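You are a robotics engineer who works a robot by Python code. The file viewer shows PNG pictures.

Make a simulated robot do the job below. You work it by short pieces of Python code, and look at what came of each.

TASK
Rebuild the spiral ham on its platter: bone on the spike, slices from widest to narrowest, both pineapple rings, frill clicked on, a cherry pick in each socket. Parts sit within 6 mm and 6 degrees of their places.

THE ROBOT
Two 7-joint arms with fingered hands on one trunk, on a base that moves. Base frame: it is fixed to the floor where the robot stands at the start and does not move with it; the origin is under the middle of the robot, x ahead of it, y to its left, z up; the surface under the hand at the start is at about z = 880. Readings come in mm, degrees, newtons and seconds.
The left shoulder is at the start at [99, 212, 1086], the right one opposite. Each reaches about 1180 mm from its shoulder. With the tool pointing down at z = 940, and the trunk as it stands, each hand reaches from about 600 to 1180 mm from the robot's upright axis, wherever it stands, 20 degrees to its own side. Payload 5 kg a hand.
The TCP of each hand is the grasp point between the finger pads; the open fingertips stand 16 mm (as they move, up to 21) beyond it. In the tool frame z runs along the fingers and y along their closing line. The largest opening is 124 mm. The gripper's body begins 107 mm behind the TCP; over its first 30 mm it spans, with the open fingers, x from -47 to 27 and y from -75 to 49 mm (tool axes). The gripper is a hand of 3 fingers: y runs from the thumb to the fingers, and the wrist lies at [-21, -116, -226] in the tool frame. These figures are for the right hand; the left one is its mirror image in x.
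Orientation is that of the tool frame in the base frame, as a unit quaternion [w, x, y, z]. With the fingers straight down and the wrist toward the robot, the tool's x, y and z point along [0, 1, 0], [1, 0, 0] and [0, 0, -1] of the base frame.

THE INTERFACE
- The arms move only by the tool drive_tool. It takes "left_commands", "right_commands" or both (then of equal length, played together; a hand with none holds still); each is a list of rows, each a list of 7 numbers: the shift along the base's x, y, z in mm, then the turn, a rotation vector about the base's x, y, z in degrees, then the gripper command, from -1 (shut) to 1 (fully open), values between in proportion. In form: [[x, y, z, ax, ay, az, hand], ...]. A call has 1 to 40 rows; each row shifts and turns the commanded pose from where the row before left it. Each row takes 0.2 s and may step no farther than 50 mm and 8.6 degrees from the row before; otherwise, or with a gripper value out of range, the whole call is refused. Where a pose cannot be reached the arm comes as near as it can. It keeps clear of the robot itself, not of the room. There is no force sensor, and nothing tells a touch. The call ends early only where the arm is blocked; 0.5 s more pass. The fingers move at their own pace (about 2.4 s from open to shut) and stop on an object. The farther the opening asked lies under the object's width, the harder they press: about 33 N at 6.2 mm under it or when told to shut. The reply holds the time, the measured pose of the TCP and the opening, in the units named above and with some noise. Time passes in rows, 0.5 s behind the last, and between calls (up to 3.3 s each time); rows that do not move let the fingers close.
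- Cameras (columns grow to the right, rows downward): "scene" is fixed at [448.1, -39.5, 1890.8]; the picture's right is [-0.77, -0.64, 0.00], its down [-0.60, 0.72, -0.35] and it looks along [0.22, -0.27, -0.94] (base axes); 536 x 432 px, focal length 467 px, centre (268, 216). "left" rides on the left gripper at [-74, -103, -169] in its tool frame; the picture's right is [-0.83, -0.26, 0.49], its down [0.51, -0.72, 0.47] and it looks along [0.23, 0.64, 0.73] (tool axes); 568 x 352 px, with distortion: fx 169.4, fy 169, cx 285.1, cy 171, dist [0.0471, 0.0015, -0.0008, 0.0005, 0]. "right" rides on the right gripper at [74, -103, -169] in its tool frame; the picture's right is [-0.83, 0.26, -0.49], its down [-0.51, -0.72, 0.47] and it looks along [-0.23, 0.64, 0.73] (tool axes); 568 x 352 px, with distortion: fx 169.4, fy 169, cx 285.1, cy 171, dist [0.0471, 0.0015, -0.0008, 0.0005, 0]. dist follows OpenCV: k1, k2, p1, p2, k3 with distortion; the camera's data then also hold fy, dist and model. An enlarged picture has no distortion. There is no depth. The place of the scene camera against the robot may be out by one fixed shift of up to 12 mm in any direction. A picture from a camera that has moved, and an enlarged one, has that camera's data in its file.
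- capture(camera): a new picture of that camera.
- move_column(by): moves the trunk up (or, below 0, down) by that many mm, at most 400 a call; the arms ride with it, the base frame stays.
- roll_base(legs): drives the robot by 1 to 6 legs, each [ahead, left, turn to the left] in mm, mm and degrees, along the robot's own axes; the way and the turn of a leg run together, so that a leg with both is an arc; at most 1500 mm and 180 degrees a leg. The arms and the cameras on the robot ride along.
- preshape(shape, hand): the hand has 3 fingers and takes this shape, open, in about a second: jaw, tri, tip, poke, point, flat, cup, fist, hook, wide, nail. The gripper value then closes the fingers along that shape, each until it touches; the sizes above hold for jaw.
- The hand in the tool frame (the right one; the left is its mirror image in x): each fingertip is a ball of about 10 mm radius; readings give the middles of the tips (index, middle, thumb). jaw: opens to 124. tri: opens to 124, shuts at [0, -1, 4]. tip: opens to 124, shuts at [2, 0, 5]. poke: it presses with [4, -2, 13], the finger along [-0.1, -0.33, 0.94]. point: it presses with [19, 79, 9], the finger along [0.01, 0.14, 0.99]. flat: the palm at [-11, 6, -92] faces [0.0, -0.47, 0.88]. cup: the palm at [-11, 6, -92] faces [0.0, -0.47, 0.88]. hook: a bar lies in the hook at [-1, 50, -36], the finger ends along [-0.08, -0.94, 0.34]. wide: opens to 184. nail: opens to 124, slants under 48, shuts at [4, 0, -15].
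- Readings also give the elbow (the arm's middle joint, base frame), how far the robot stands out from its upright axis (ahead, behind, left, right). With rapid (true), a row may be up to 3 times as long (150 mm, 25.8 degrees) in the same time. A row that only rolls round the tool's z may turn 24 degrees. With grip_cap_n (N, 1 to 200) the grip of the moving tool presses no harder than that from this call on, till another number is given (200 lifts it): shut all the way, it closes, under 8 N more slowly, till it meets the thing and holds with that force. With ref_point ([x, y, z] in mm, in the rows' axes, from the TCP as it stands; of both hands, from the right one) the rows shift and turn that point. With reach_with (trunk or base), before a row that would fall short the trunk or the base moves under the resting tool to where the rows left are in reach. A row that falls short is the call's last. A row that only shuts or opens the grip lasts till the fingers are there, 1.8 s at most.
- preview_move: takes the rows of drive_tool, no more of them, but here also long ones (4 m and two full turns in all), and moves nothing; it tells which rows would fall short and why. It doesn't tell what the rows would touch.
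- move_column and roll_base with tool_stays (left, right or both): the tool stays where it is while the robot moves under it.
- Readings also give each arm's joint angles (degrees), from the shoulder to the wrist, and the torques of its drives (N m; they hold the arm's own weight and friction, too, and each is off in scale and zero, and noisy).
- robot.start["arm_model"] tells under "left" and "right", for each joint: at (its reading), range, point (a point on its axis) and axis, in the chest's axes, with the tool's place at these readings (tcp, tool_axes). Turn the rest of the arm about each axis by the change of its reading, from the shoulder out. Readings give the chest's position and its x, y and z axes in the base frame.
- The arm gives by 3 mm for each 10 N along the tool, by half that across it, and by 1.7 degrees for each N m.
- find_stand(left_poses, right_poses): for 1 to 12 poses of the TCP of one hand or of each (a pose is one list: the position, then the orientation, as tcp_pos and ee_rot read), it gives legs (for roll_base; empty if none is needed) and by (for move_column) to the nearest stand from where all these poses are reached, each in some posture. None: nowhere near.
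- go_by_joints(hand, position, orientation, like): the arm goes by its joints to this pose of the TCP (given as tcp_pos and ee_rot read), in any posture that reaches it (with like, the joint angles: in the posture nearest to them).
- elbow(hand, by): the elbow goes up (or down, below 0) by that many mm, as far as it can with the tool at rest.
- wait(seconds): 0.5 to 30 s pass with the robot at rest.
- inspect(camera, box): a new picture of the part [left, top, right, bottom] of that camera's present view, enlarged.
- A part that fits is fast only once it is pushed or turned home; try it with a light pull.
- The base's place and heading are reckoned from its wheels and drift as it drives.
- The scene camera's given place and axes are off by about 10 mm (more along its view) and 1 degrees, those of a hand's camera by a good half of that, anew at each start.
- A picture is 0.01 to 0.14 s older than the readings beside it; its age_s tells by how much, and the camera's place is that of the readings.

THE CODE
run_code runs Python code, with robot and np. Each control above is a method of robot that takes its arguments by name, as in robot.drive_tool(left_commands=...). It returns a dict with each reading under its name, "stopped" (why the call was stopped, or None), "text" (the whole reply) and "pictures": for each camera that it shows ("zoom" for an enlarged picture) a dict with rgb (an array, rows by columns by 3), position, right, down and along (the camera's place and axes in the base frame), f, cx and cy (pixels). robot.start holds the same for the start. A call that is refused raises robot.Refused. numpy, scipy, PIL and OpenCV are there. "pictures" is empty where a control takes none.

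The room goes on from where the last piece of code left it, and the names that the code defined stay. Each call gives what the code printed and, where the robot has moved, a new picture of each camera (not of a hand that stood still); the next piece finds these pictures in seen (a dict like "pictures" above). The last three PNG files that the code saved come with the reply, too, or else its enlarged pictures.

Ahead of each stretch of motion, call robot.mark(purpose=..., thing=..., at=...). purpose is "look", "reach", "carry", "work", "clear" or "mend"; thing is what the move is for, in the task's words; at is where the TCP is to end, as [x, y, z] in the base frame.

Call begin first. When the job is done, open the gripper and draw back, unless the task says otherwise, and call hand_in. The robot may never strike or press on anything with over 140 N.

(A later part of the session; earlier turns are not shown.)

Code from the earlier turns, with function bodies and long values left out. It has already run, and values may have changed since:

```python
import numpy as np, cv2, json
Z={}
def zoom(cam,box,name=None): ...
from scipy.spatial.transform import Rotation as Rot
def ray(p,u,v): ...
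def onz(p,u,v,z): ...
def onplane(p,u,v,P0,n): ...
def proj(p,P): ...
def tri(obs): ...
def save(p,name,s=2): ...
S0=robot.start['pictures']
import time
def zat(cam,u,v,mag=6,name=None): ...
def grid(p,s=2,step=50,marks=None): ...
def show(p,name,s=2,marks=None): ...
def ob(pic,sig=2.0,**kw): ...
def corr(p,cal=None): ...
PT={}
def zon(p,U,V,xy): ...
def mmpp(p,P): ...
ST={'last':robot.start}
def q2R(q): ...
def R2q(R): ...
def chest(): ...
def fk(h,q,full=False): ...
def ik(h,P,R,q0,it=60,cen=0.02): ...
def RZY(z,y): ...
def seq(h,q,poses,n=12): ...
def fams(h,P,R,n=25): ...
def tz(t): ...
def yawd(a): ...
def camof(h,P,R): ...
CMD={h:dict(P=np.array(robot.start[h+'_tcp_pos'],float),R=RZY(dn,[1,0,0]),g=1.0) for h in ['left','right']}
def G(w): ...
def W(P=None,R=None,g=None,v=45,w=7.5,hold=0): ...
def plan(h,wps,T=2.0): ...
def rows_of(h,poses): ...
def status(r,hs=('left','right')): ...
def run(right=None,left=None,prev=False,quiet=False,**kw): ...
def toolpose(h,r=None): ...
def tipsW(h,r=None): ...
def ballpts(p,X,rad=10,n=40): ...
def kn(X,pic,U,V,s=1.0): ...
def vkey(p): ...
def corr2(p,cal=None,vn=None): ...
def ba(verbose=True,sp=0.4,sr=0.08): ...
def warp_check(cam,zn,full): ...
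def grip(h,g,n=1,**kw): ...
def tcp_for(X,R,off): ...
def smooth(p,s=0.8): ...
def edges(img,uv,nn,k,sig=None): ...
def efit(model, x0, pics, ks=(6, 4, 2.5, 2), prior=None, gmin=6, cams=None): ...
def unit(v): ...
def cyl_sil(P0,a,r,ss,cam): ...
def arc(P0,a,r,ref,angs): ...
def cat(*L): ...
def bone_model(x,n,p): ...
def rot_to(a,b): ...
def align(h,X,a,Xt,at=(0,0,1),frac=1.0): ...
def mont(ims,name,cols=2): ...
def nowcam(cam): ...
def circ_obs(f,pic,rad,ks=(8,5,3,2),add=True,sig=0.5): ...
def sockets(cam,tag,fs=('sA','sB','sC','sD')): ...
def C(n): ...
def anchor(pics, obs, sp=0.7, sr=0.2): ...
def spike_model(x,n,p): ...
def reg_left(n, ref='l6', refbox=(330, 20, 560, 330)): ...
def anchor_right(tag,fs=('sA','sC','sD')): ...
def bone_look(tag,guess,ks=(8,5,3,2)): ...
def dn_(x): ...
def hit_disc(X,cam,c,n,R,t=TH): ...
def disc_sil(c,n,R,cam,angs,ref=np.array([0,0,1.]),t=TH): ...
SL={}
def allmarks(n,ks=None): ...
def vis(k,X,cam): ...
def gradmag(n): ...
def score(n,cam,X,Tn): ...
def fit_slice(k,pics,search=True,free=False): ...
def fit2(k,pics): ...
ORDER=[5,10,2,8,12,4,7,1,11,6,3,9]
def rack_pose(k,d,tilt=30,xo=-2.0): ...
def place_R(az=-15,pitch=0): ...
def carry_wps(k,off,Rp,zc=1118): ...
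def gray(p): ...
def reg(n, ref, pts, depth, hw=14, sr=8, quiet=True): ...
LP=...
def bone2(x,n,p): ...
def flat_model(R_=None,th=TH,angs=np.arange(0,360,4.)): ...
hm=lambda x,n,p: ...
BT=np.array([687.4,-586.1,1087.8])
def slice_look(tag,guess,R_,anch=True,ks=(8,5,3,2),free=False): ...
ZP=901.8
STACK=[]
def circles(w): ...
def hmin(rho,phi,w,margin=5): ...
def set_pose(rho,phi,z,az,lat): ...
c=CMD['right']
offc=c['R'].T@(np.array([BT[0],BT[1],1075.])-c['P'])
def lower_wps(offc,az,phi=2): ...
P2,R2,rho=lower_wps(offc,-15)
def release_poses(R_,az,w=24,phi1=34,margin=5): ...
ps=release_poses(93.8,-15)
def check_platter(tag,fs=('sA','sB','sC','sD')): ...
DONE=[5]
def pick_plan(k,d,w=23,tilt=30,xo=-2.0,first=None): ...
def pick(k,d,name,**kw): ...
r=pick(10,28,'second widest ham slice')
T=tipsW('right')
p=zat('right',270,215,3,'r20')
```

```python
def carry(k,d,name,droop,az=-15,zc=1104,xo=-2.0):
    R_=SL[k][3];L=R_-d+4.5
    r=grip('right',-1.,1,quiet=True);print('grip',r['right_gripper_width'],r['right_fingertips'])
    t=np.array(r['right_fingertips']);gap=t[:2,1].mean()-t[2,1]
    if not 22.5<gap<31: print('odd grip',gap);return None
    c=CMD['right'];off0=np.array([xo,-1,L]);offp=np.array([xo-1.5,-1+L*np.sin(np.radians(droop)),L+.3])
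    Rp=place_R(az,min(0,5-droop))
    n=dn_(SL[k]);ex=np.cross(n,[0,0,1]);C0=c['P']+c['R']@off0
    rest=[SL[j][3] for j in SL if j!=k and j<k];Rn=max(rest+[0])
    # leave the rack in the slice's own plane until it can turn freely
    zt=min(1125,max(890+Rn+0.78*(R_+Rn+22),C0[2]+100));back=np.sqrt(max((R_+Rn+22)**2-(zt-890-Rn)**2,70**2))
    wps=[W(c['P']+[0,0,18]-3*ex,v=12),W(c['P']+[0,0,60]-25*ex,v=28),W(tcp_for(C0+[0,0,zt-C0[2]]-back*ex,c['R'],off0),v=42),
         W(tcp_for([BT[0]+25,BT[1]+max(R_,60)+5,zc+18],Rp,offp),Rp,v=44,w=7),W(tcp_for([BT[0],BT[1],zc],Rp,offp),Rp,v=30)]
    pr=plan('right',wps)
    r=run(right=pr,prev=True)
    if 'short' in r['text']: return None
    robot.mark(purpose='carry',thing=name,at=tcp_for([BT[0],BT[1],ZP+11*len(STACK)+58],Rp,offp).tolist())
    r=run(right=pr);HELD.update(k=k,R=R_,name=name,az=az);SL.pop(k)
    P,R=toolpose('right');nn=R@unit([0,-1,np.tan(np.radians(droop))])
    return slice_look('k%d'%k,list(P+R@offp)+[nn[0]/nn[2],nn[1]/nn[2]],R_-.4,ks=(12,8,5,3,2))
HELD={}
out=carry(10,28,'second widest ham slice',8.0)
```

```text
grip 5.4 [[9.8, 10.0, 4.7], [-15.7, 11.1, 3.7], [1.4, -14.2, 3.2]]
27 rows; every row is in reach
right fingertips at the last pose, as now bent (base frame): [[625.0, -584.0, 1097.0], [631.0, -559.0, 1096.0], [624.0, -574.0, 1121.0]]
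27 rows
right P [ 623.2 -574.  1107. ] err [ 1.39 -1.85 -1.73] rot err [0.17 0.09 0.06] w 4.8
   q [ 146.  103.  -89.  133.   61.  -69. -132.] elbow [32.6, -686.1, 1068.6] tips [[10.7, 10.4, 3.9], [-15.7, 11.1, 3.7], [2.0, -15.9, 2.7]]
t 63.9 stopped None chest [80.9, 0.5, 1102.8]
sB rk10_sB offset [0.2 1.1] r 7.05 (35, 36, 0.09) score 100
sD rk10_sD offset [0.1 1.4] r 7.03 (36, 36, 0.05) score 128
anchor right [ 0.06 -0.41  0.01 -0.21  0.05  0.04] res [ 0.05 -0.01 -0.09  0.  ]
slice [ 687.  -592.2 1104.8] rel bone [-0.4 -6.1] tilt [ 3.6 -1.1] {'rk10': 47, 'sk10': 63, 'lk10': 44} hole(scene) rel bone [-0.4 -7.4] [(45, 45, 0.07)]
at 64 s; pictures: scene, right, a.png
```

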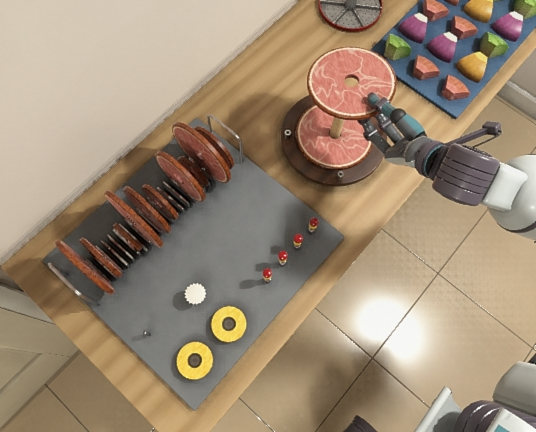

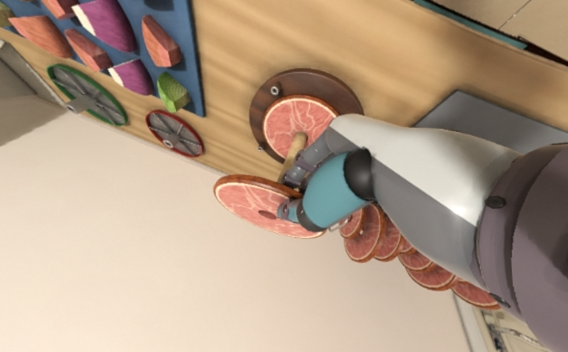

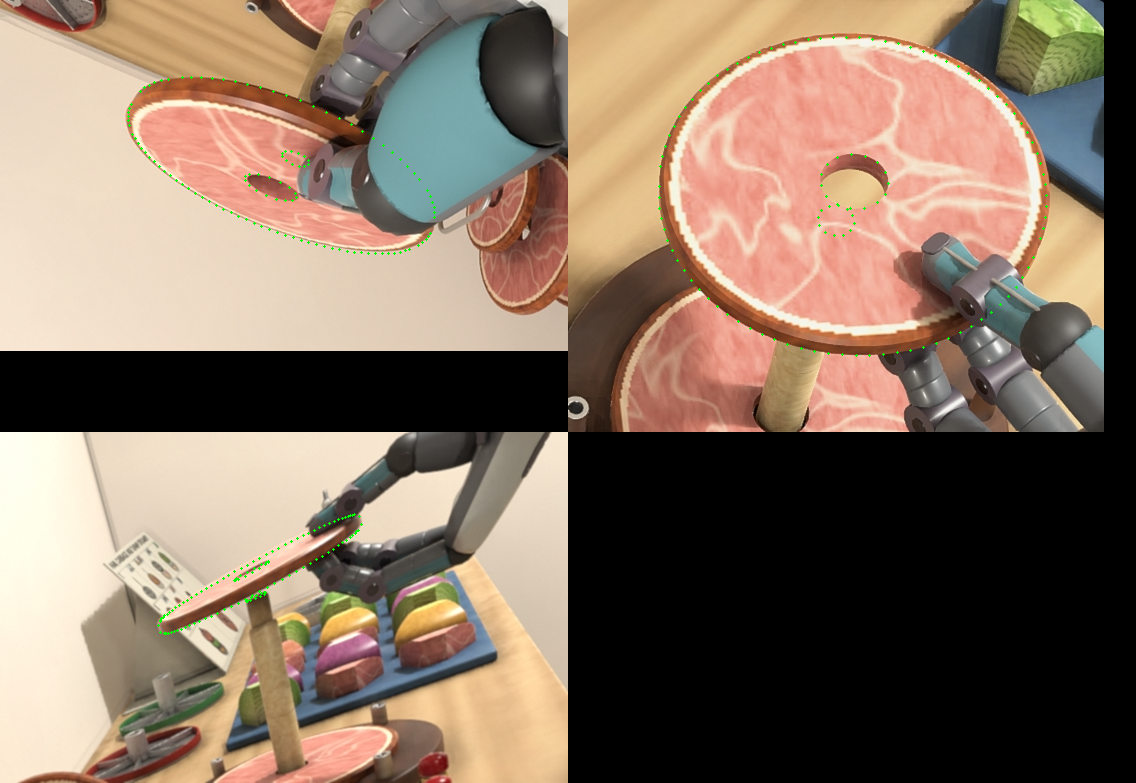

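```python
def thread(out,phi=2,wh=0.6):
    x,xh=out;c=CMD['right'];az=HELD['az'];err=np.array(ST['last']['right_tcp_pos'])-c['P']
    Xc=np.array([*(x[:2]*(1-wh)+xh*wh),x[2]])-0.35*err
    offc=c['R'].T@(Xc-c['P']);tilt=np.degrees(np.arctan(np.hypot(x[3],x[4])))
    assert tilt<9 and np.linalg.norm(x[:2]-xh)<3
    P1=tcp_for([BT[0],BT[1],1097],c['R'],offc)
    R2=place_R(az,phi);P2=tcp_for([BT[0],BT[1],1000],R2,offc);rho=-(P2-BT)[:2]@np.array(yawd(az))[:2];P2[2]=hmin(rho,phi,22,margin=4)
    zs=(P2+R2@offc)[2];print('release centre height over its seat',round(zs-(ZP+11*len(STACK)+5.5),1))
    wps=[W(P1,v=6)]
    if zs<1040: wps+=[W(P1-[0,0,14],v=10),W(P1-[0,0,48],v=14),W(P2,R2,v=25)]
    else: wps+=[W(P2,R2,v=11)]
    r=run(right=plan('right',wps,T=1.3));return r
def release(**kw):
    ps=release_poses(HELD['R'],HELD['az'],margin=4,**kw)
    robot.mark(purpose='clear',thing=HELD['name'],at=ps[-1][0].tolist())
    r=run(right=ps);STACK.append(HELD['R']);DONE.append(HELD['k'])
    tag=str(HELD['k']);check_platter(tag,('sA','sB'));p=zat('left',385,80,6,'lz'+tag)
    mont([grid(Z['sp'+tag],1),grid(p,1)],'a.png');return r
def seated_ok(r):
    e=np.array(r['right_tcp_pos'])-CMD['right']['P'];t=np.array(r['right_fingertips']);gap=t[:2,1].mean()-t[2,1]
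    return e[2]<2 and 22.5<gap<30 and not r['stopped']
r=thread(out)
if seated_ok(r): release()
```

```text
release centre height over its seat 48.2
10 rows
right P [ 624.4 -567.2  972.8] err [ 1.16 -1.15 -2.9 ] rot err [-0.15 -0.01 -0.06] w 4.5
   q [ 139.  104. -100.  135.   49.  -60. -124.] elbow [21.5, -682.4, 1070.9] tips [[8.3, 9.8, 5.2], [-13.8, 9.5, 4.3], [2.0, -15.9, 2.7]]
t 66.2 stopped None chest [80.9, 0.4, 1102.9]
8 rows
right P [ 572.5 -553.5  945.2] err [-0.83 -0.82 -1.03] rot err [-0.14 -0.08  0.14] w 24.2
   q [ 139.   96.  -90.  126.   85.  -90. -136.] elbow [79.8, -688.0, 1085.4] tips [[8.8, 21.3, 5.5], [-14.6, 21.8, 5.6], [-0.1, -24.0, 4.3]]
t 69.5 stopped None chest [81.5, 0.0, 1100.4]
sA sp10 offset [-0.  0.] r 7.12 (36, 36, 0.07) score 132
sB sp10 offset [-0.  0.] r 7.04 (36, 36, 0.08) score 125
at 69 s; pictures: scene, right, a.png
```

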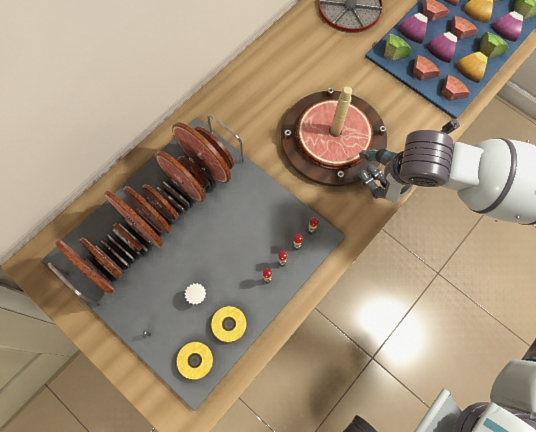

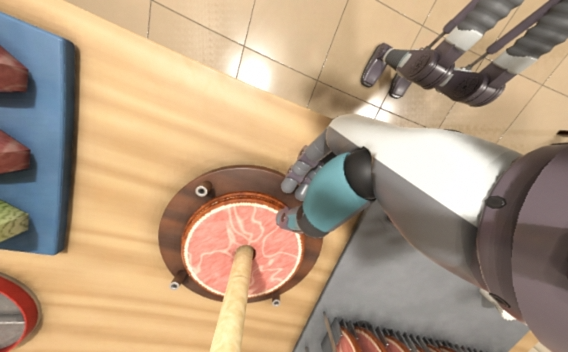

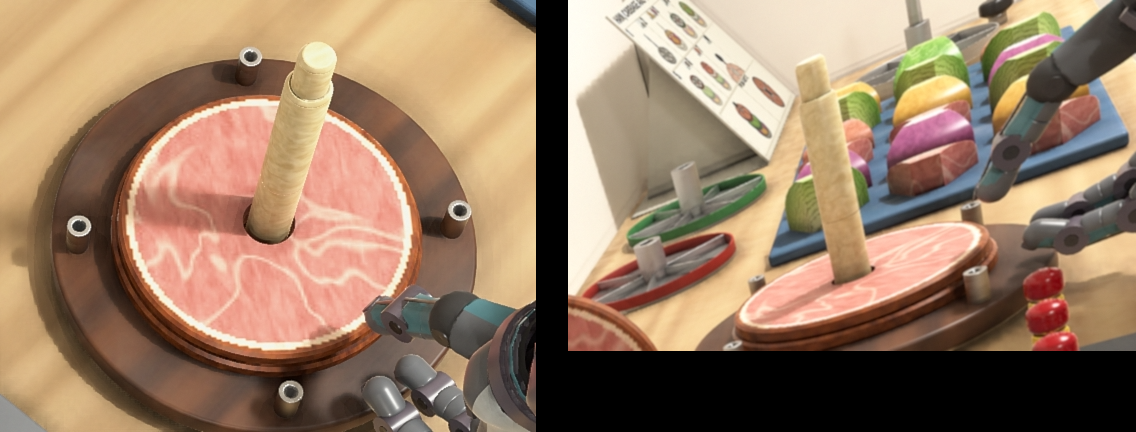

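```python
def hand_spheres(w):
    c=circles(w);e=max(w-5,0)/2;S=[]
    for x_ in (9,-16): S+=[[x_*(1 if z>-30 else 1.1),y,z,r_] for y,z,r_ in c]
    Tt=np.array([[0,-14-e,3.5,9.5],[0,-23-.8*e,-20,12],[0,-39-.4*e,-60,15.5],[5,-50,-115,20]])
    for i in range(3): S+=list(np.linspace(Tt[i],Tt[i+1],6))
    S+=[[-8,20,-110,32],[-8,-15,-130,35],[-10,-45,-155,42],[-15,-80,-185,48],[-21,-116,-226,65],[74,-103,-169,24],[45,-100,-180,15]]
    return np.array(S,float)
def d_disc(X,c,n,R_,t):
    h=(X-c)@n;r_=np.linalg.norm(X-c-np.outer(h,n),axis=1);a=r_-R_;b=np.abs(h)-t/2
    return np.where((a<0)&(b<0),np.maximum(a,b),np.hypot(np.maximum(a,0),np.maximum(b,0)))
UP=np.array([0,0,1.])
def obstacles(skip=()):
    O={'slot%d'%k:(s[:3],dn_(s),s[3],11) for k,s in SL.items()}
    O['bone']=(np.array([BT[0],BT[1],981.5]),UP,13,159);O['neck']=(np.array([BT[0],BT[1],1074.5]),UP,10,27)
    for i,R_ in enumerate(STACK): O['st%d'%i]=(np.array([BT[0],BT[1],ZP+5.5+11*i]),UP,R_,11)
    O['platter']=(np.array([BT[0],BT[1],893.]),UP,127,17.6);O['board']=(np.array([750,-160,885.]),UP,340,11)
    for f in ('sA','sB','sC','sD'): O[f]=(PT[f]-[0,0,11],UP,7,22)
    for i,f in enumerate(('h1','h2','h3','h4')): O[f]=(np.array([PT[f][0],PT[f][1],924]),UP,12,68)
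    O['hoopR']=(np.array([862,-393,935.]),np.array([0,1.,0]),68,6);O['hoopL']=(np.array([870,68,935.]),np.array([0,1.,0]),68,6)
    for k in range(1,13):
        for s_ in (-8.5,8.5): O['div%d'%k+'mp'[s_>0]]=(np.array([865.6+.017*(k-6)*34,-180+(k-6)*34+s_,880.]),np.array([0,1.,0]),40,4)
    return {k:v for k,v in O.items() if k not in skip}
def clearance(poses,held=None,skip=(),n=4):
    O=obstacles(skip);best={}
    for i,(P,R,g) in enumerate(poses):
        S=hand_spheres(max((g+1)*62,5));X=S[:,:3]@R.T+P;rad=S[:,3]
        for k,o in O.items():
            d=(d_disc(X,*o)-rad).min()
            if d<best.get(k,(1e9,))[0]: best[k]=(round(float(d),1),i)
        if held is not None:
            off_,R_=held;t=np.radians(np.arange(0,360,10));X=np.concatenate([np.stack([off_[0]+r_*np.cos(t),off_[1]+0*t,off_[2]+r_*np.sin(t)],1) for r_ in np.arange(R_-5,18,-10)])@R.T+P
            for k,o in O.items():
                if k[:3] in('div','boa') : continue
                d=d_disc(X,*o).min()-5.5
                if d<best.get('H'+k,(1e9,))[0]: best['H'+k]=(round(float(d),1),i)
    b=sorted(best.items(),key=lambda z:z[1][0])[:n];print('clearance',b);return b[0][1][0]
def pick(k,d,name,minc=2,**kw):
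    Pk,pr=pick_plan(k,d,**kw)
    if clearance(pr[1:],skip=('slot%d'%k,))<minc: return None
    r=robot.preview_move(right_commands=rows_of('right',pr))
    if 'short' in r['text']: print(r['text']);return None
    robot.mark(purpose='reach',thing=name,at=Pk.tolist())
    return run(right=pr)
def carry(k,d,name,droop,az=-15,zc=1103,xo=-2.0,xp=0.0):
    R_=SL[k][3];L=R_-d+4.5
    c=CMD['right'];off0=np.array([xo,-1,L]);offp=np.array([xp,-1+L*np.sin(np.radians(droop)),L+.3])
    Rp=place_R(az,min(0,5-droop))
    n=dn_(SL[k]);ex=np.cross(n,[0,0,1]);C0=c['P']+c['R']@off0
    Rn=max([SL[j][3] for j in SL if j!=k and j<=k+1]+[45])
    zt=min(1125,max(890+Rn+0.8*(R_+Rn+25),C0[2]+100));back=np.sqrt(max((R_+Rn+25)**2-(zt-890-Rn)**2,70**2))
    wps=[W(c['P']+[0,0,18]-3*ex,g=-1.,v=12),W(c['P']+[0,0,60]-25*ex,v=28),W(tcp_for(C0+[0,0,zt-C0[2]]-back*ex,c['R'],off0),v=42),
         W(tcp_for([BT[0]+20,BT[1]+max(R_,60)+5,zc+18],Rp,offp),Rp,v=44,w=7),W(tcp_for([BT[0],BT[1],zc],Rp,offp),Rp,v=28)]
    pr=[(P,R,-1.) for P,R,g in plan('right',wps)]
    if clearance(pr[3:],held=(offp,R_),skip=('slot%d'%k,))<3: return None
    r=robot.preview_move(right_commands=rows_of('right',pr))
    if 'short' in r['text']: print(r['text']);return None
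    r=grip('right',-1.,1,quiet=True);print('grip',r['right_gripper_width'],r['right_fingertips'])
    t=np.array(r['right_fingertips']);gap=t[:2,1].mean()-t[2,1]
    if not 22.5<gap<31: print('odd grip',gap);return None
    robot.mark(purpose='carry',thing=name,at=tcp_for([BT[0],BT[1],ZP+11*len(STACK)+50],Rp,offp).tolist())
    r=run(right=pr);HELD.update(k=k,R=R_,name=name,az=az);SL.pop(k)
    P,R=toolpose('right');nn=R@unit([0,-1,np.tan(np.radians(droop))])
    out=slice_look('k%d'%k,list(P+R@offp)+[nn[0]/nn[2],nn[1]/nn[2]],R_-.4,ks=(12,8,5,3,2))
    print('in tool',CMD['right']['R'].T@(out[0][:3]-CMD['right']['P']),'planned',offp);return out
out=None
r=pick(2,28,'third ham slice')
if r is not None and not r['stopped']: out=carry(2,28,'third ham slice',6.5)
```

```text
clearance [('slot1', (9.5, 17)), ('slot4', (14.9, 17)), ('sC', (34.3, 0)), ('slot3', (41.5, 17))]
19 rows
right P [ 830.3 -314.3 1029.5] err [-0.16  1.21  0.57] rot err [-0.21 -0.02  0.05] w 24.1
   q [137.  62. -88.  93. 116. -60. -72.] elbow [345.7, -620.8, 1143.9] tips [[8.8, 21.3, 5.5], [-14.6, 21.8, 5.6], [-0.1, -24.0, 4.3]]
t 73.7 stopped None chest [81.8, 0.3, 1103.8]
clearance [('Hneck', (11.2, 21)), ('Hslot3', (16.9, 0)), ('Hslot1', (28.1, 2)), ('Hbone', (36.7, 22))]
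grip 5.7 [[8.1, 11.6, 5.0], [-15.3, 11.8, 5.6], [-0.1, -12.2, 2.8]]
26 rows
right P [ 629.1 -570.9 1105.4] err [ 2.14 -1.   -2.  ] rot err [0.11 0.22 0.3 ] w 4.8
   q [ 146.  101.  -88.  132.   62.  -70. -132.] elbow [42.9, -688.3, 1070.2] tips [[7.7, 12.4, 3.5], [-14.1, 10.7, 4.0], [-0.4, -13.6, 3.3]]
t 80.6 stopped None chest [83.4, -0.6, 1100.6]
sB rk2_sB offset [-0.5 -0.7] r 7.0 (34, 36, 0.08) score 93
sD rk2_sD offset [-0.1 -0.4] r 6.99 (36, 36, 0.03) score 142
anchor right [-0.31  0.09  0.14  0.02 -0.04  0.11] res [ 0.01  0.08  0.   -0.08]
slice [ 689.5 -584.2 1100.6] rel bone [2.1 1.9] tilt [ 4.2 -5.7] {'rk2': 46, 'sk2': 67, 'lk2': 38} hole(scene) rel bone [2.4 1. ] [(45, 45, 0.1)]
in tool [-2.4  8.5 63.9] planned [ 0.   6.  62.4]
at 81 s; pictures: scene, right, a.png
```

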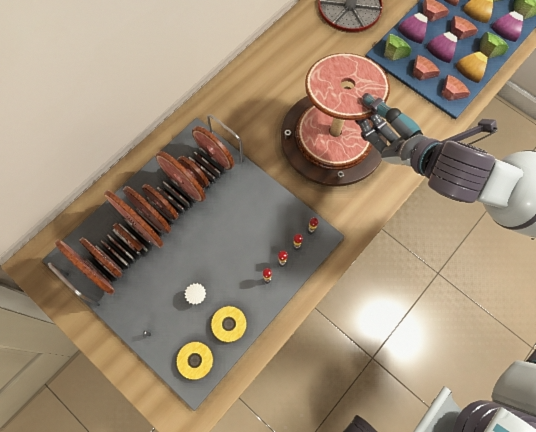

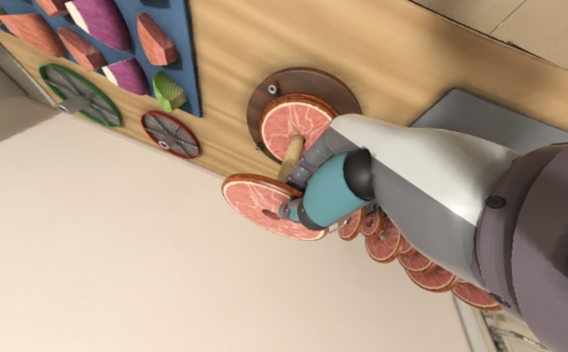

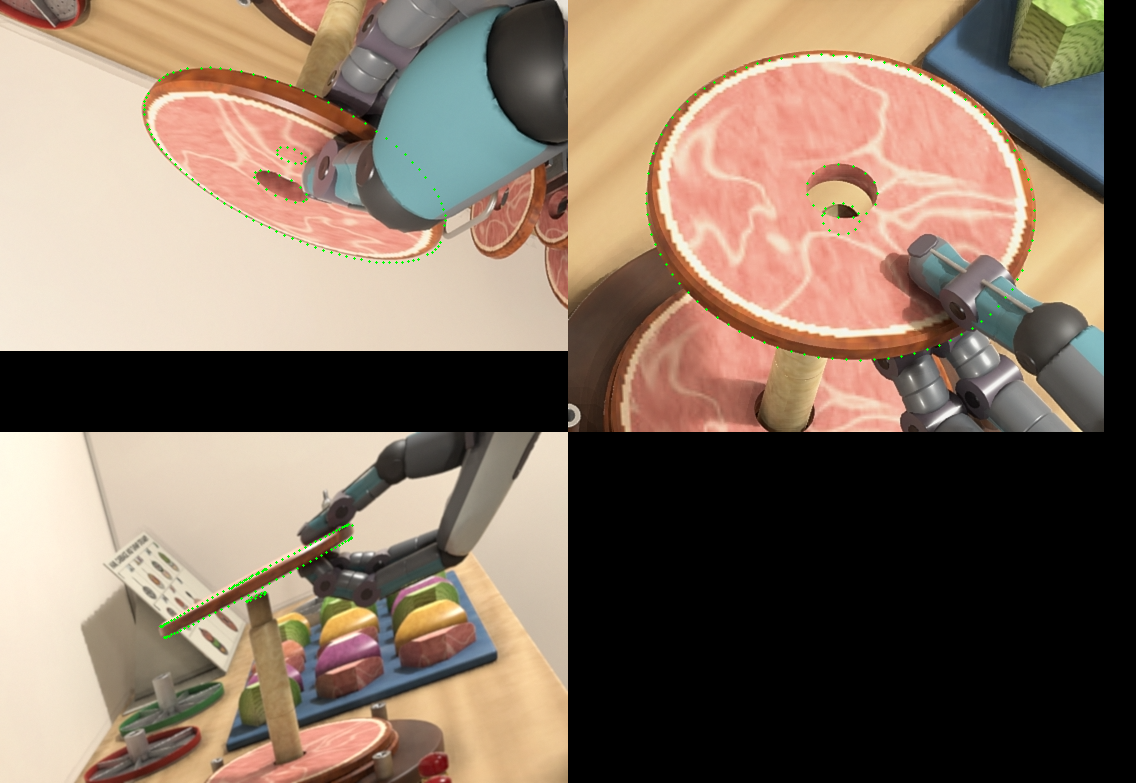

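```python
r=thread(out,phi=0)
if seated_ok(r): release()
SLs=dict(SL)
for k in ORDER[3:]:
    R_=SL[k][3];line=[]
    for d in (12,16,20,24,28):
        if R_-d<26: continue
        for tilt in (30,):
            P,R=rack_pose(k,d,tilt);O=obstacles(('slot%d'%k,));S=hand_spheres(23);X=S[:,:3]@R.T+P
            dd={n:(d_disc(X,*o)-S[:,3]).min() for n,o in O.items()};n=min(dd,key=dd.get);line.append((d,n,round(float(dd[n]),1)))
    print(k,R_.round(1),line);SL.pop(k)
SL.update(SLs)
```

```text
release centre height over its seat 51.4
9 rows
right P [ 626.6 -572.4  986.5] err [ 0.97 -0.75 -1.97] rot err [0.13 0.1  0.17] w 4.8
   q [ 140.  105. -100.  134.   49.  -60. -125.] elbow [15.7, -683.6, 1063.2] tips [[6.1, 12.2, 4.1], [-14.1, 10.7, 4.0], [-0.4, -13.6, 3.3]]
t 82.9 stopped None chest [82.4, -0.8, 1102.4]
8 rows
right P [ 577.6 -558.7  951.3] err [ 1.46 -0.31 -1.32] rot err [0.05 0.26 0.22] w 27.2
   q [ 138.   96.  -89.  125.   86.  -90. -137.] elbow [82.9, -690.3, 1084.8] tips [[8.0, 20.1, 5.1], [-15.5, 22.1, 4.5], [-0.4, -24.1, 3.4]]
t 85.8 stopped None chest [83.3, 0.8, 1100.2]
sA sp2 offset [-0.  0.] r 7.13 (36, 36, 0.08) score 132
sB sp2 offset [-0.  0.] r 7.05 (36, 36, 0.08) score 125
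8 81.4 [(12, 'slot7', 7.0), (16, 'slot7', 3.3), (20, 'slot7', -0.2), (24, 'slot7', -2.9), (28, 'slot7', -4.1)]
12 76.8 [(12, 'slot11', 18.4), (16, 'slot11', 14.6), (20, 'slot11', 10.7), (24, 'slot11', 7.0), (28, 'slot11', 3.3)]
4 72.5 [(12, 'slot3', 32.9), (16, 'slot3', 29.0), (20, 'slot3', 25.1), (24, 'slot3', 21.2), (28, 'slot3', 17.3)]
7 67.2 [(12, 'slot6', 10.5), (16, 'slot6', 6.7), (20, 'slot6', 3.0), (24, 'slot6', -0.5), (28, 'slot6', -3.2)]
1 61.8 [(12, 'hoopR', 6.0), (16, 'hoopR', 4.6), (20, 'hoopR', 3.0), (24, 'hoopR', 1.3), (28, 'hoopR', -0.2)]
11 56.1 [(12, 'hoopL', 20.0), (16, 'hoopL', 18.1), (20, 'hoopL', 16.2), (24, 'hoopL', 14.4), (28, 'hoopL', 12.4)]
6 51.1 [(12, 'div7m', 44.3), (16, 'div7m', 40.4), (20, 'div7m', 36.5), (24, 'div7m', 32.7)]
3 44.8 [(12, 'div4m', 30.1), (16, 'div4m', 26.2)]
9 38.7 [(12, 'div10m', 19.1)]
at 86 s; pictures: scene, right, a.png
```

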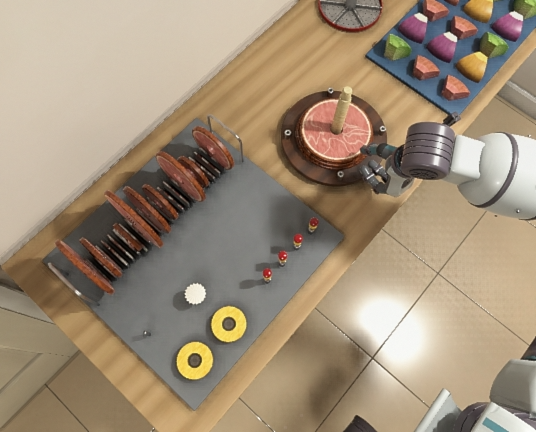

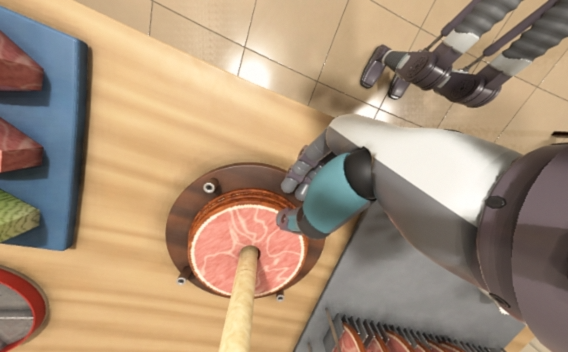

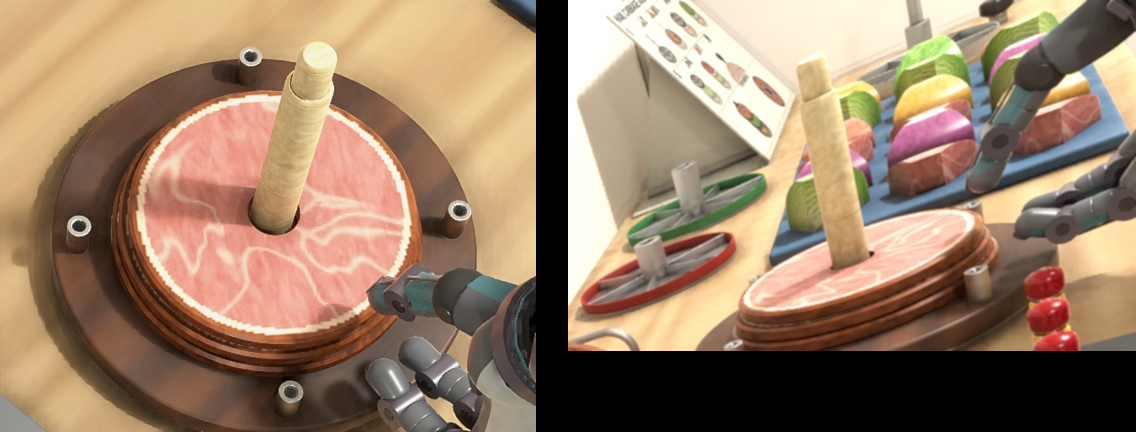

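```python
_rack_pose=rack_pose;DY=[0.0]
def rack_pose(k,d,tilt=30,xo=-2.0):
    P,R=_rack_pose(k,d,tilt,xo);return P+DY[0]*R[:,1],R
DY[0]=1.5
out=None
r=pick(8,17,'fourth ham slice',w=22,tilt=27)
if r is not None and not r['stopped']: out=carry(8,17,'fourth ham slice',8.0,xp=-1.0,zc=1105)
```

```text
clearance [('slot7', (3.7, 17)), ('sC', (37.1, 0)), ('st2', (40.7, 0)), ('st1', (44.1, 0))]
19 rows
right P [ 836.2 -110.2 1029.8] err [ 2.2  -0.25 -2.18] rot err [ 0.14 -0.08 -0.14] w 21.2
   q [138.  47. -89.  96. 106. -55. -50.] elbow [441.1, -535.5, 1165.3] tips [[8.0, 20.1, 5.1], [-15.2, 21.4, 5.4], [-0.5, -22.3, 4.2]]
t 90.1 stopped None chest [81.1, -0.3, 1100.7]
clearance [('Hslot9', (12.9, 0)), ('Hneck', (15.0, 21)), ('Hslot4', (32.3, 7)), ('Hslot7', (33.1, 2))]
grip 5.2 [[7.8, 11.3, 4.3], [-15.1, 12.3, 4.2], [0.5, -14.1, 2.5]]
26 rows
right P [ 620.2 -570.3 1106.3] err [ 0.21 -1.23 -3.65] rot err [0.14 0.27 0.01] w 4.4
   q [ 143.  103.  -86.  134.   61.  -69. -131.] elbow [29.3, -687.1, 1072.4] tips [[8.9, 11.1, 4.6], [-14.5, 12.8, 3.9], [0.9, -12.7, 2.6]]
t 97.0 stopped None chest [81.4, -0.4, 1100.9]
sB rk8_sB offset [-3.   0.1] r 6.99 (34, 36, 0.14) score 98
sD rk8_sD offset [-2.4  0.5] r 7.0 (36, 36, 0.04) score 141
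anchor right [ 1.02 -0.2   0.13 -0.09 -0.14  0.13] res [ 0.06 -0.05 -0.1   0.08]
slice [ 684.3 -588.  1105.2] rel bone [-3.1 -1.9] tilt [ 1.1 -0.6] {'rk8': 48, 'sk8': 58, 'lk8': 39} hole(scene) rel bone [-2.4 -2.9] [(45, 45, 0.12)]
in tool [ 1.6  8.3 66.6] planned [-1.   8.6 69.2]
at 97 s; pictures: scene, right, a.png
```

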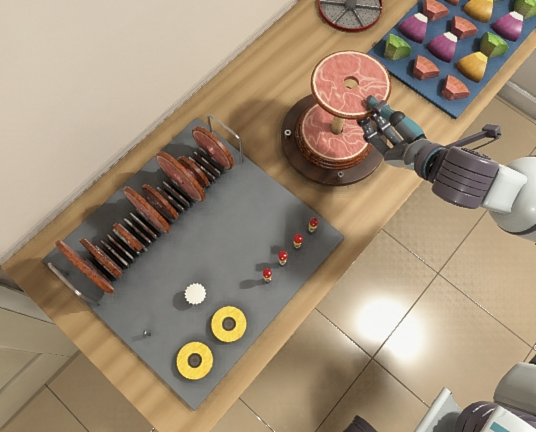

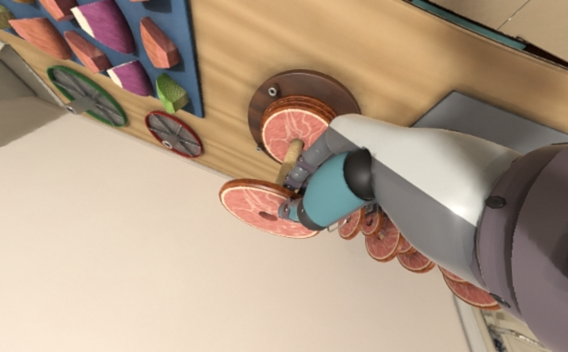

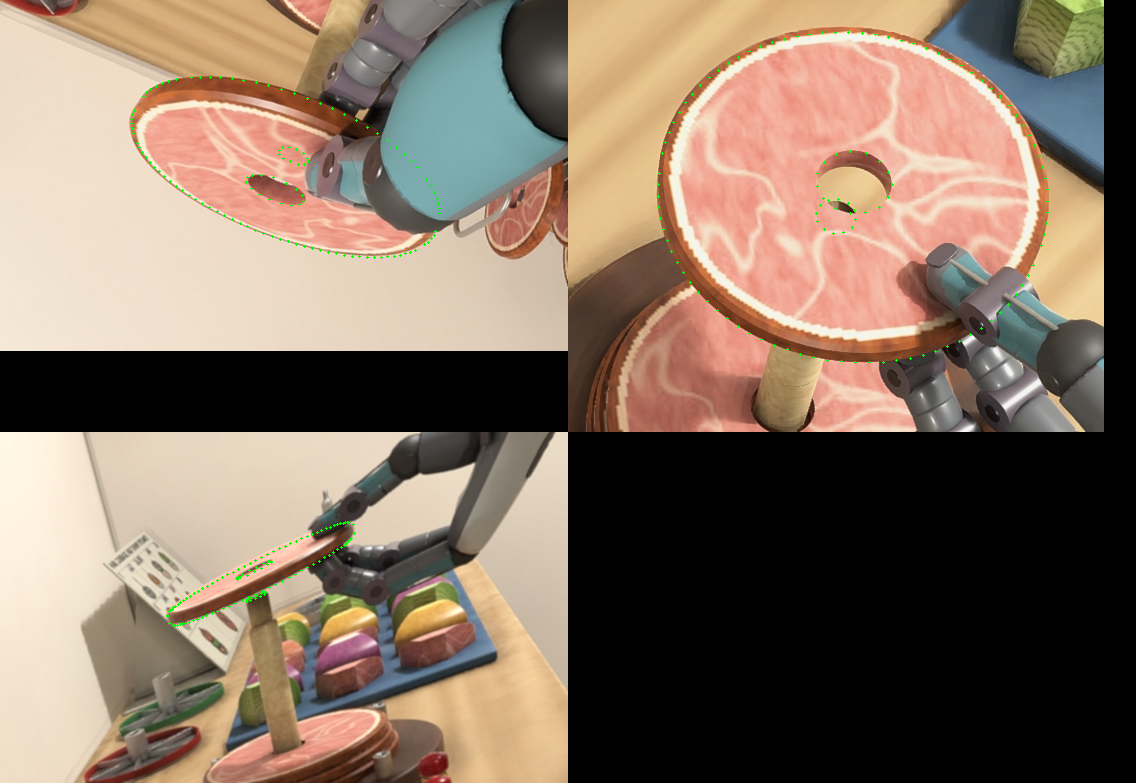

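```python
def set_and_next(out,k,d,name,droop,dy=0.0,phi=3,pk={},**kw):
    r=thread(out,phi=phi)
    if not seated_ok(r): print('NOT as expected');return None
    r=release()
    import shutil;shutil.move('a.png','b.png')
    if r['stopped'] or k is None: return None
    DY[0]=dy
    r=pick(k,d,name,**pk)
    if r is None or r['stopped']: return None
    return carry(k,d,name,droop,**kw)
def release(**kw):
    ps=release_poses(HELD['R'],HELD['az'],margin=4.5,**kw)
    robot.mark(purpose='clear',thing=HELD['name'],at=ps[-1][0].tolist())
    r=run(right=ps);STACK.append(HELD['R']);DONE.append(HELD['k'])
    tag=str(HELD['k']);check_platter(tag,('sA',));p=zat('left',385,80,6,'lz'+tag)
    mont([grid(Z['sp'+tag],1),grid(p,1)],'b.png');return r
def set_and_next(out,k,d,name,droop,dy=0.0,phi=3,pk={},**kw):
    r=thread(out,phi=phi)
    if not seated_ok(r): print('NOT as expected');return None
    r=release()
    if r['stopped'] or k is None: return None
    DY[0]=dy
    r=pick(k,d,name,**pk)
    if r is None or r['stopped']: return None
    return carry(k,d,name,droop,**kw)
out=set_and_next(out,12,17,'fifth ham slice',4.0,xp=0.0,zc=1105)
```

```text
release centre height over its seat 42.2
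10 rows
right P [ 624.5 -569.   989.6] err [ 1.01 -1.8  -3.46] rot err [ 0.1  -0.18 -0.11] w 4.4
   q [ 139.  104.  -97.  134.   54.  -62. -126.] elbow [22.7, -684.2, 1069.6] tips [[8.9, 11.1, 4.6], [-14.5, 12.8, 3.9], [0.9, -12.7, 2.6]]
t 99.4 stopped None chest [82.2, -0.5, 1100.6]
8 rows
right P [ 581.6 -557.   961.1] err [ 0.36 -1.12 -3.12] rot err [ 0.17 -0.23  0.03] w 26.3
   q [ 137.   96.  -87.  124.   86.  -91. -136.] elbow [86.9, -689.2, 1087.9] tips [[8.3, 21.2, 4.8], [-16.4, 21.1, 4.6], [0.2, -23.7, 3.7]]
t 102.9 stopped None chest [82.1, -0.3, 1100.6]
sA sp8 offset [-0.  0.] r 7.13 (36, 36, 0.07) score 132
clearance [('slot11', (13.6, 19)), ('hoopL', (16.3, 19)), ('st3', (41.3, 0)), ('sC', (42.5, 0))]
21 rows
right P [ 837.6   24.  1018.4] err [ 2.25 -0.84 -2.71] rot err [-0.15  0.2  -0.07] w 23.9
   q [136.  35. -88.  96.  94. -51. -36.] elbow [503.5, -459.5, 1165.3] tips [[8.3, 21.2, 4.8], [-15.5, 20.9, 5.4], [0.2, -23.7, 3.7]]
t 107.4 stopped None chest [81.0, 0.2, 1103.4]
clearance [('Hneck', (13.6, 21)), ('Hslot11', (26.6, 0)), ('HhoopL', (30.8, 0)), ('Hbone', (39.4, 22))]
grip 8.6 [[7.5, 9.7, 3.4], [-15.1, 11.4, 4.3], [-0.6, -15.3, 2.2]]
26 rows
right P [ 625.8 -568.6 1107.2] err [ 0.77  0.79 -1.28] rot err [0.21 0.26 0.  ] w 5.5
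   q [ 144.  101.  -86.  132.   64.  -72. -132.] elbow [47.8, -686.9, 1076.6] tips [[3.9, 10.5, 4.2], [-14.8, 9.4, 3.1], [-3.1, -14.4, 2.9]]
t 114.4 stopped None chest [82.2, -0.5, 1101.7]
sB rk12_sB offset [ 1. -0.] r 7.05 (34, 36, 0.11) score 102
sD rk12_sD offset [0.5 0.2] r 7.04 (36, 36, 0.05) score 131
anchor right [ 0.06 -0.12 -0.1  -0.04  0.09  0.03] res [ 0.03 -0.03 -0.04  0.02]
slice [ 688.3 -582.3 1100.7] rel bone [0.9 3.8] tilt [ 5.7 -6.1] {'rk12': 30, 'sk12': 57, 'lk12': 28} hole(scene) rel bone [1.8 7.7] [(33, 45, 0.17)]
in tool [-3.9  7.8 64.4] planned [ 0.   3.5 64.6]
at 114 s; pictures: scene, right, b.png, a.png
```

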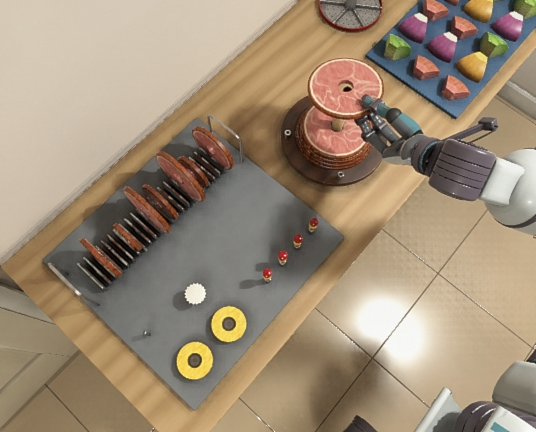

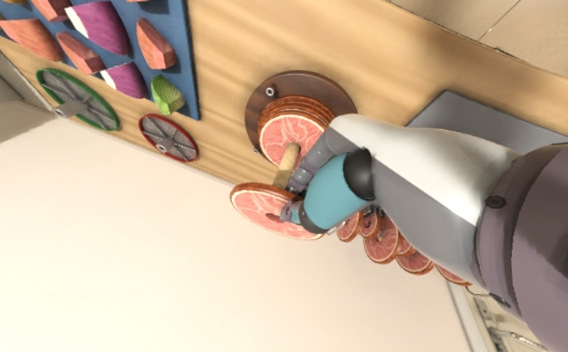

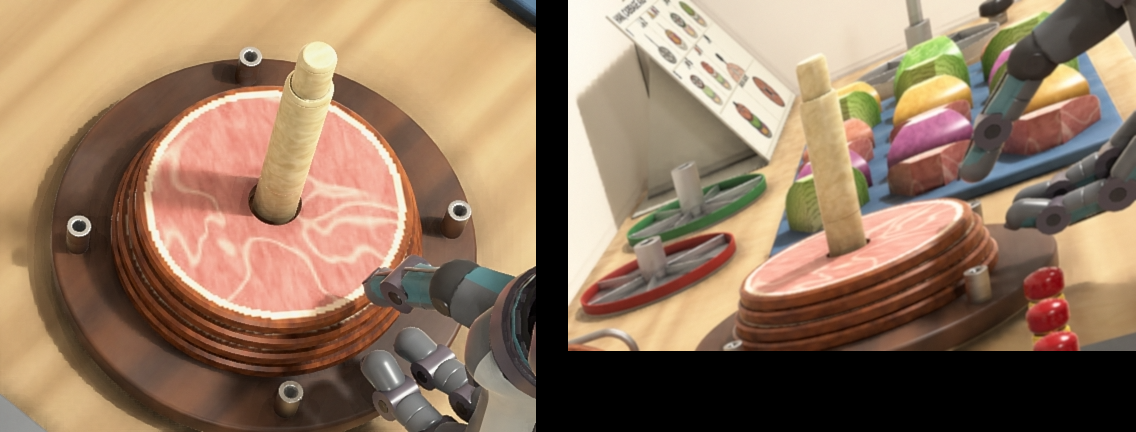

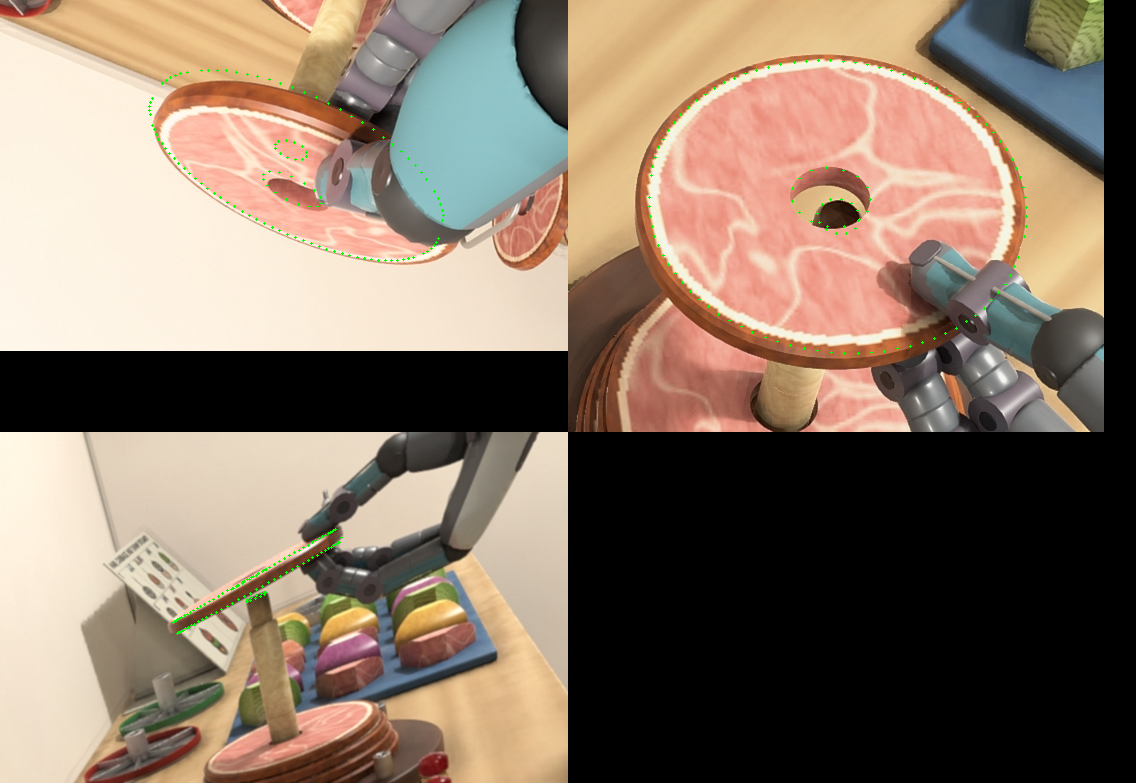

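```python
def slice_fit(tag,guess,R_):
    ns=['r'+tag,'s'+tag,'l'+tag];fm=flat_model(angs=np.arange(0,360,5.));cams={n:C(n) for n in ns}
    def m(x,n,p):
        nn=unit([x[3],x[4],1]);o=fm(list(x[:5])+[R_],n,p)
        if n[0]=='l': return o
        return cat(o,arc(np.array(x[:3])+5.5*nn,nn,15.7,np.array([1.,0,0]),np.arange(0,360,10)))
    g=np.array(guess[:5],float);res=[];lat=CMD['right']['R'][:,0]
    for dl in (0,-5,5,-10,10):
        for dz in (0,-4,4):
            x0=g.copy();x0[:3]+=dl*lat+[0,0,dz]
            x,info=efit(m,x0,ns,ks=(9,5,3,2),cams=cams);res.append((sum(v[0] for v in info.values()),x,info))
    res.sort(key=lambda z:-z[0]);_,x,info=res[0];print('inliers',[z[0] for z in res[:6]])
    nn=unit([x[3],x[4],1])
    hm=lambda y,n,p: arc(np.array([y[0],y[1],x[2]])+5.5*nn,nn,15.7,np.array([1.,0,0]),np.arange(0,360,8))
    xh,ih=efit(hm,x[:2],['s'+tag],ks=(4,3,2))
    print('slice',x[:3],'rel bone',x[:2]-BT[:2],'tilt',np.degrees(np.arctan(x[3:5])),{k:v[0] for k,v in info.items()},'hole(scene) rel bone',xh-BT[:2],list(ih.values()))
    mont([grid(Z[n],1,marks=[proj(C(n),m(x,n,C(n))[0]),proj(C(n),arc(BT,UP,8.5,np.array([1.,0,0]),np.arange(0,360,30))[0])]) for n in ns],'a.png')
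    return x,xh
def slice_look(tag,guess,R_,anch=True,ks=None):
    c=np.array(guess[:3])
    if anch: anchor_right(tag,('sB','sD'))
    zat('right',*proj(corr(nowcam('right')),c)[0],min(5,2.6*93/R_),'r'+tag)
    zat('scene',*proj(corr(S0['scene']|{'cam':'scene'}),c-[0,0,10])[0],min(6,4.2*93/R_),'s'+tag)
    zat('left',385,62,4.5,'l'+tag);reg('l'+tag,'l6',LP,1150)
    return slice_fit(tag,guess,R_)
t0=time.time();out=slice_fit('k12',list(out[0][:3])+[0.08,-0.04],76.4);print(time.time()-t0)
```

```text
inliers [192, 191, 189, 189, 186, 186]
slice [ 687.9 -575.3 1103.3] rel bone [ 0.5 10.8] tilt [ 5.4 -3.2] {'rk12': 89, 'sk12': 61, 'lk12': 42} hole(scene) rel bone [1.  9.8] [(45, 45, 0.11)]
9.221508264541626
at 114 s; pictures: a.png
```

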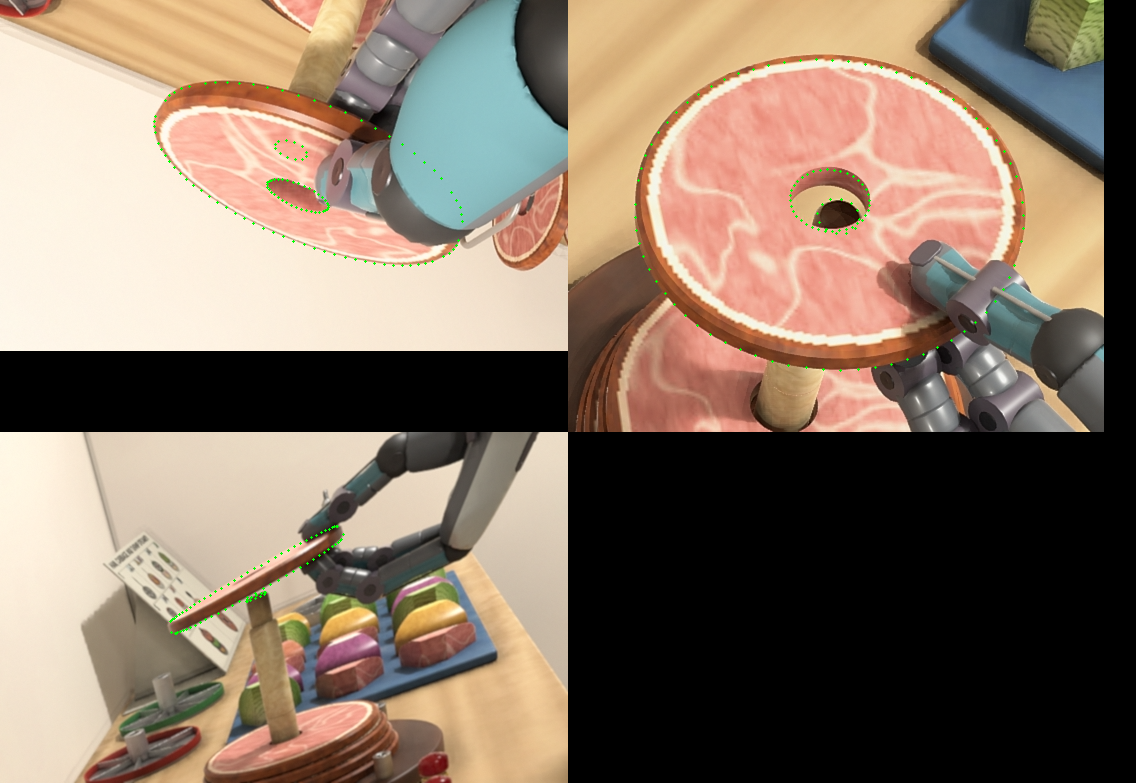

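```python
def enter(out,wh=0.5):
    x,xh=out;c=CMD['right'];err=np.array(ST['last']['right_tcp_pos'])-c['P']
    Xc=np.array([*(x[:2]*(1-wh)+xh*wh),x[2]])-0.35*err;offc=c['R'].T@(Xc-c['P'])
    P1=tcp_for([BT[0],BT[1],1098],c['R'],offc)
    r=run(right=plan('right',[W(P1,v=7),W(P1-[0,0,22],v=10)],T=1.2))
    return slice_look('e%d'%HELD['k'],[BT[0],BT[1],1076,x[3],x[4]],HELD['R']-.4)
def thread(out,phi=2,wh=0.5):
    x,xh=out;c=CMD['right'];az=HELD['az'];err=np.array(ST['last']['right_tcp_pos'])-c['P']
    Xc=np.array([*(x[:2]*(1-wh)+xh*wh),x[2]])-0.35*err
    offc=c['R'].T@(Xc-c['P']);tilt=np.degrees(np.arctan(np.hypot(x[3],x[4])))
    assert tilt<9 and np.linalg.norm(x[:2]-xh)<2.2
    R2=place_R(az,phi);P2=tcp_for([BT[0],BT[1],1000],R2,offc);rho=-(P2-BT)[:2]@np.array(yawd(az))[:2];P2[2]=hmin(rho,phi,22,margin=5)
    zs=(P2+R2@offc)[2];print('release centre height over its seat',round(zs-(ZP+11*len(STACK)+5.5),1),zs)
    at=lambda z: tcp_for([BT[0],BT[1],z],c['R'],offc)
    wps=[W(at(1097),v=6)] if Xc[2]>1090 else [W(at(Xc[2]-4),v=5)]
    if zs<1035: wps+=[W(at(1049),v=12),W(P2,R2,v=22)]
    else: wps+=[W(P2,R2,v=11)]
    return run(right=plan('right',wps,T=1.3))
out=enter(out)
```

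```text
6 rows
right P [ 625.7 -578.6 1077.7] err [ 1.12  0.84 -3.06] rot err [0.08 0.16 0.  ] w 4.9
   q [ 144.  103.  -90.  132.   61.  -68. -132.] elbow [33.4, -687.7, 1068.5] tips [[5.3, 10.3, 3.8], [-16.6, 9.0, 4.0], [-2.1, -14.8, 2.9]]
t 116.1 stopped None chest [82.0, -0.5, 1102.1]
sB re12_sB offset [-0.5  0.7] r 6.99 (36, 36, 0.09) score 100
sD re12_sD offset [-0.6  0.9] r 7.02 (36, 36, 0.04) score 131
anchor right [ 0.4  -0.32  0.01 -0.13  0.    0.03] res [ 0.05 -0.05 -0.08  0.06]
inliers [170, 165, 158, 157, 151, 150]
slice [ 687.5 -586.9 1073.9] rel bone [ 0.1 -0.8] tilt [ 4.3 -6.3] {'re12': 68, 'se12': 87, 'le12': 15} hole(scene) rel bone [ 0.2 -0.9] [(45, 45, 0.09)]
at 116 s; pictures: scene, right, a.png
```

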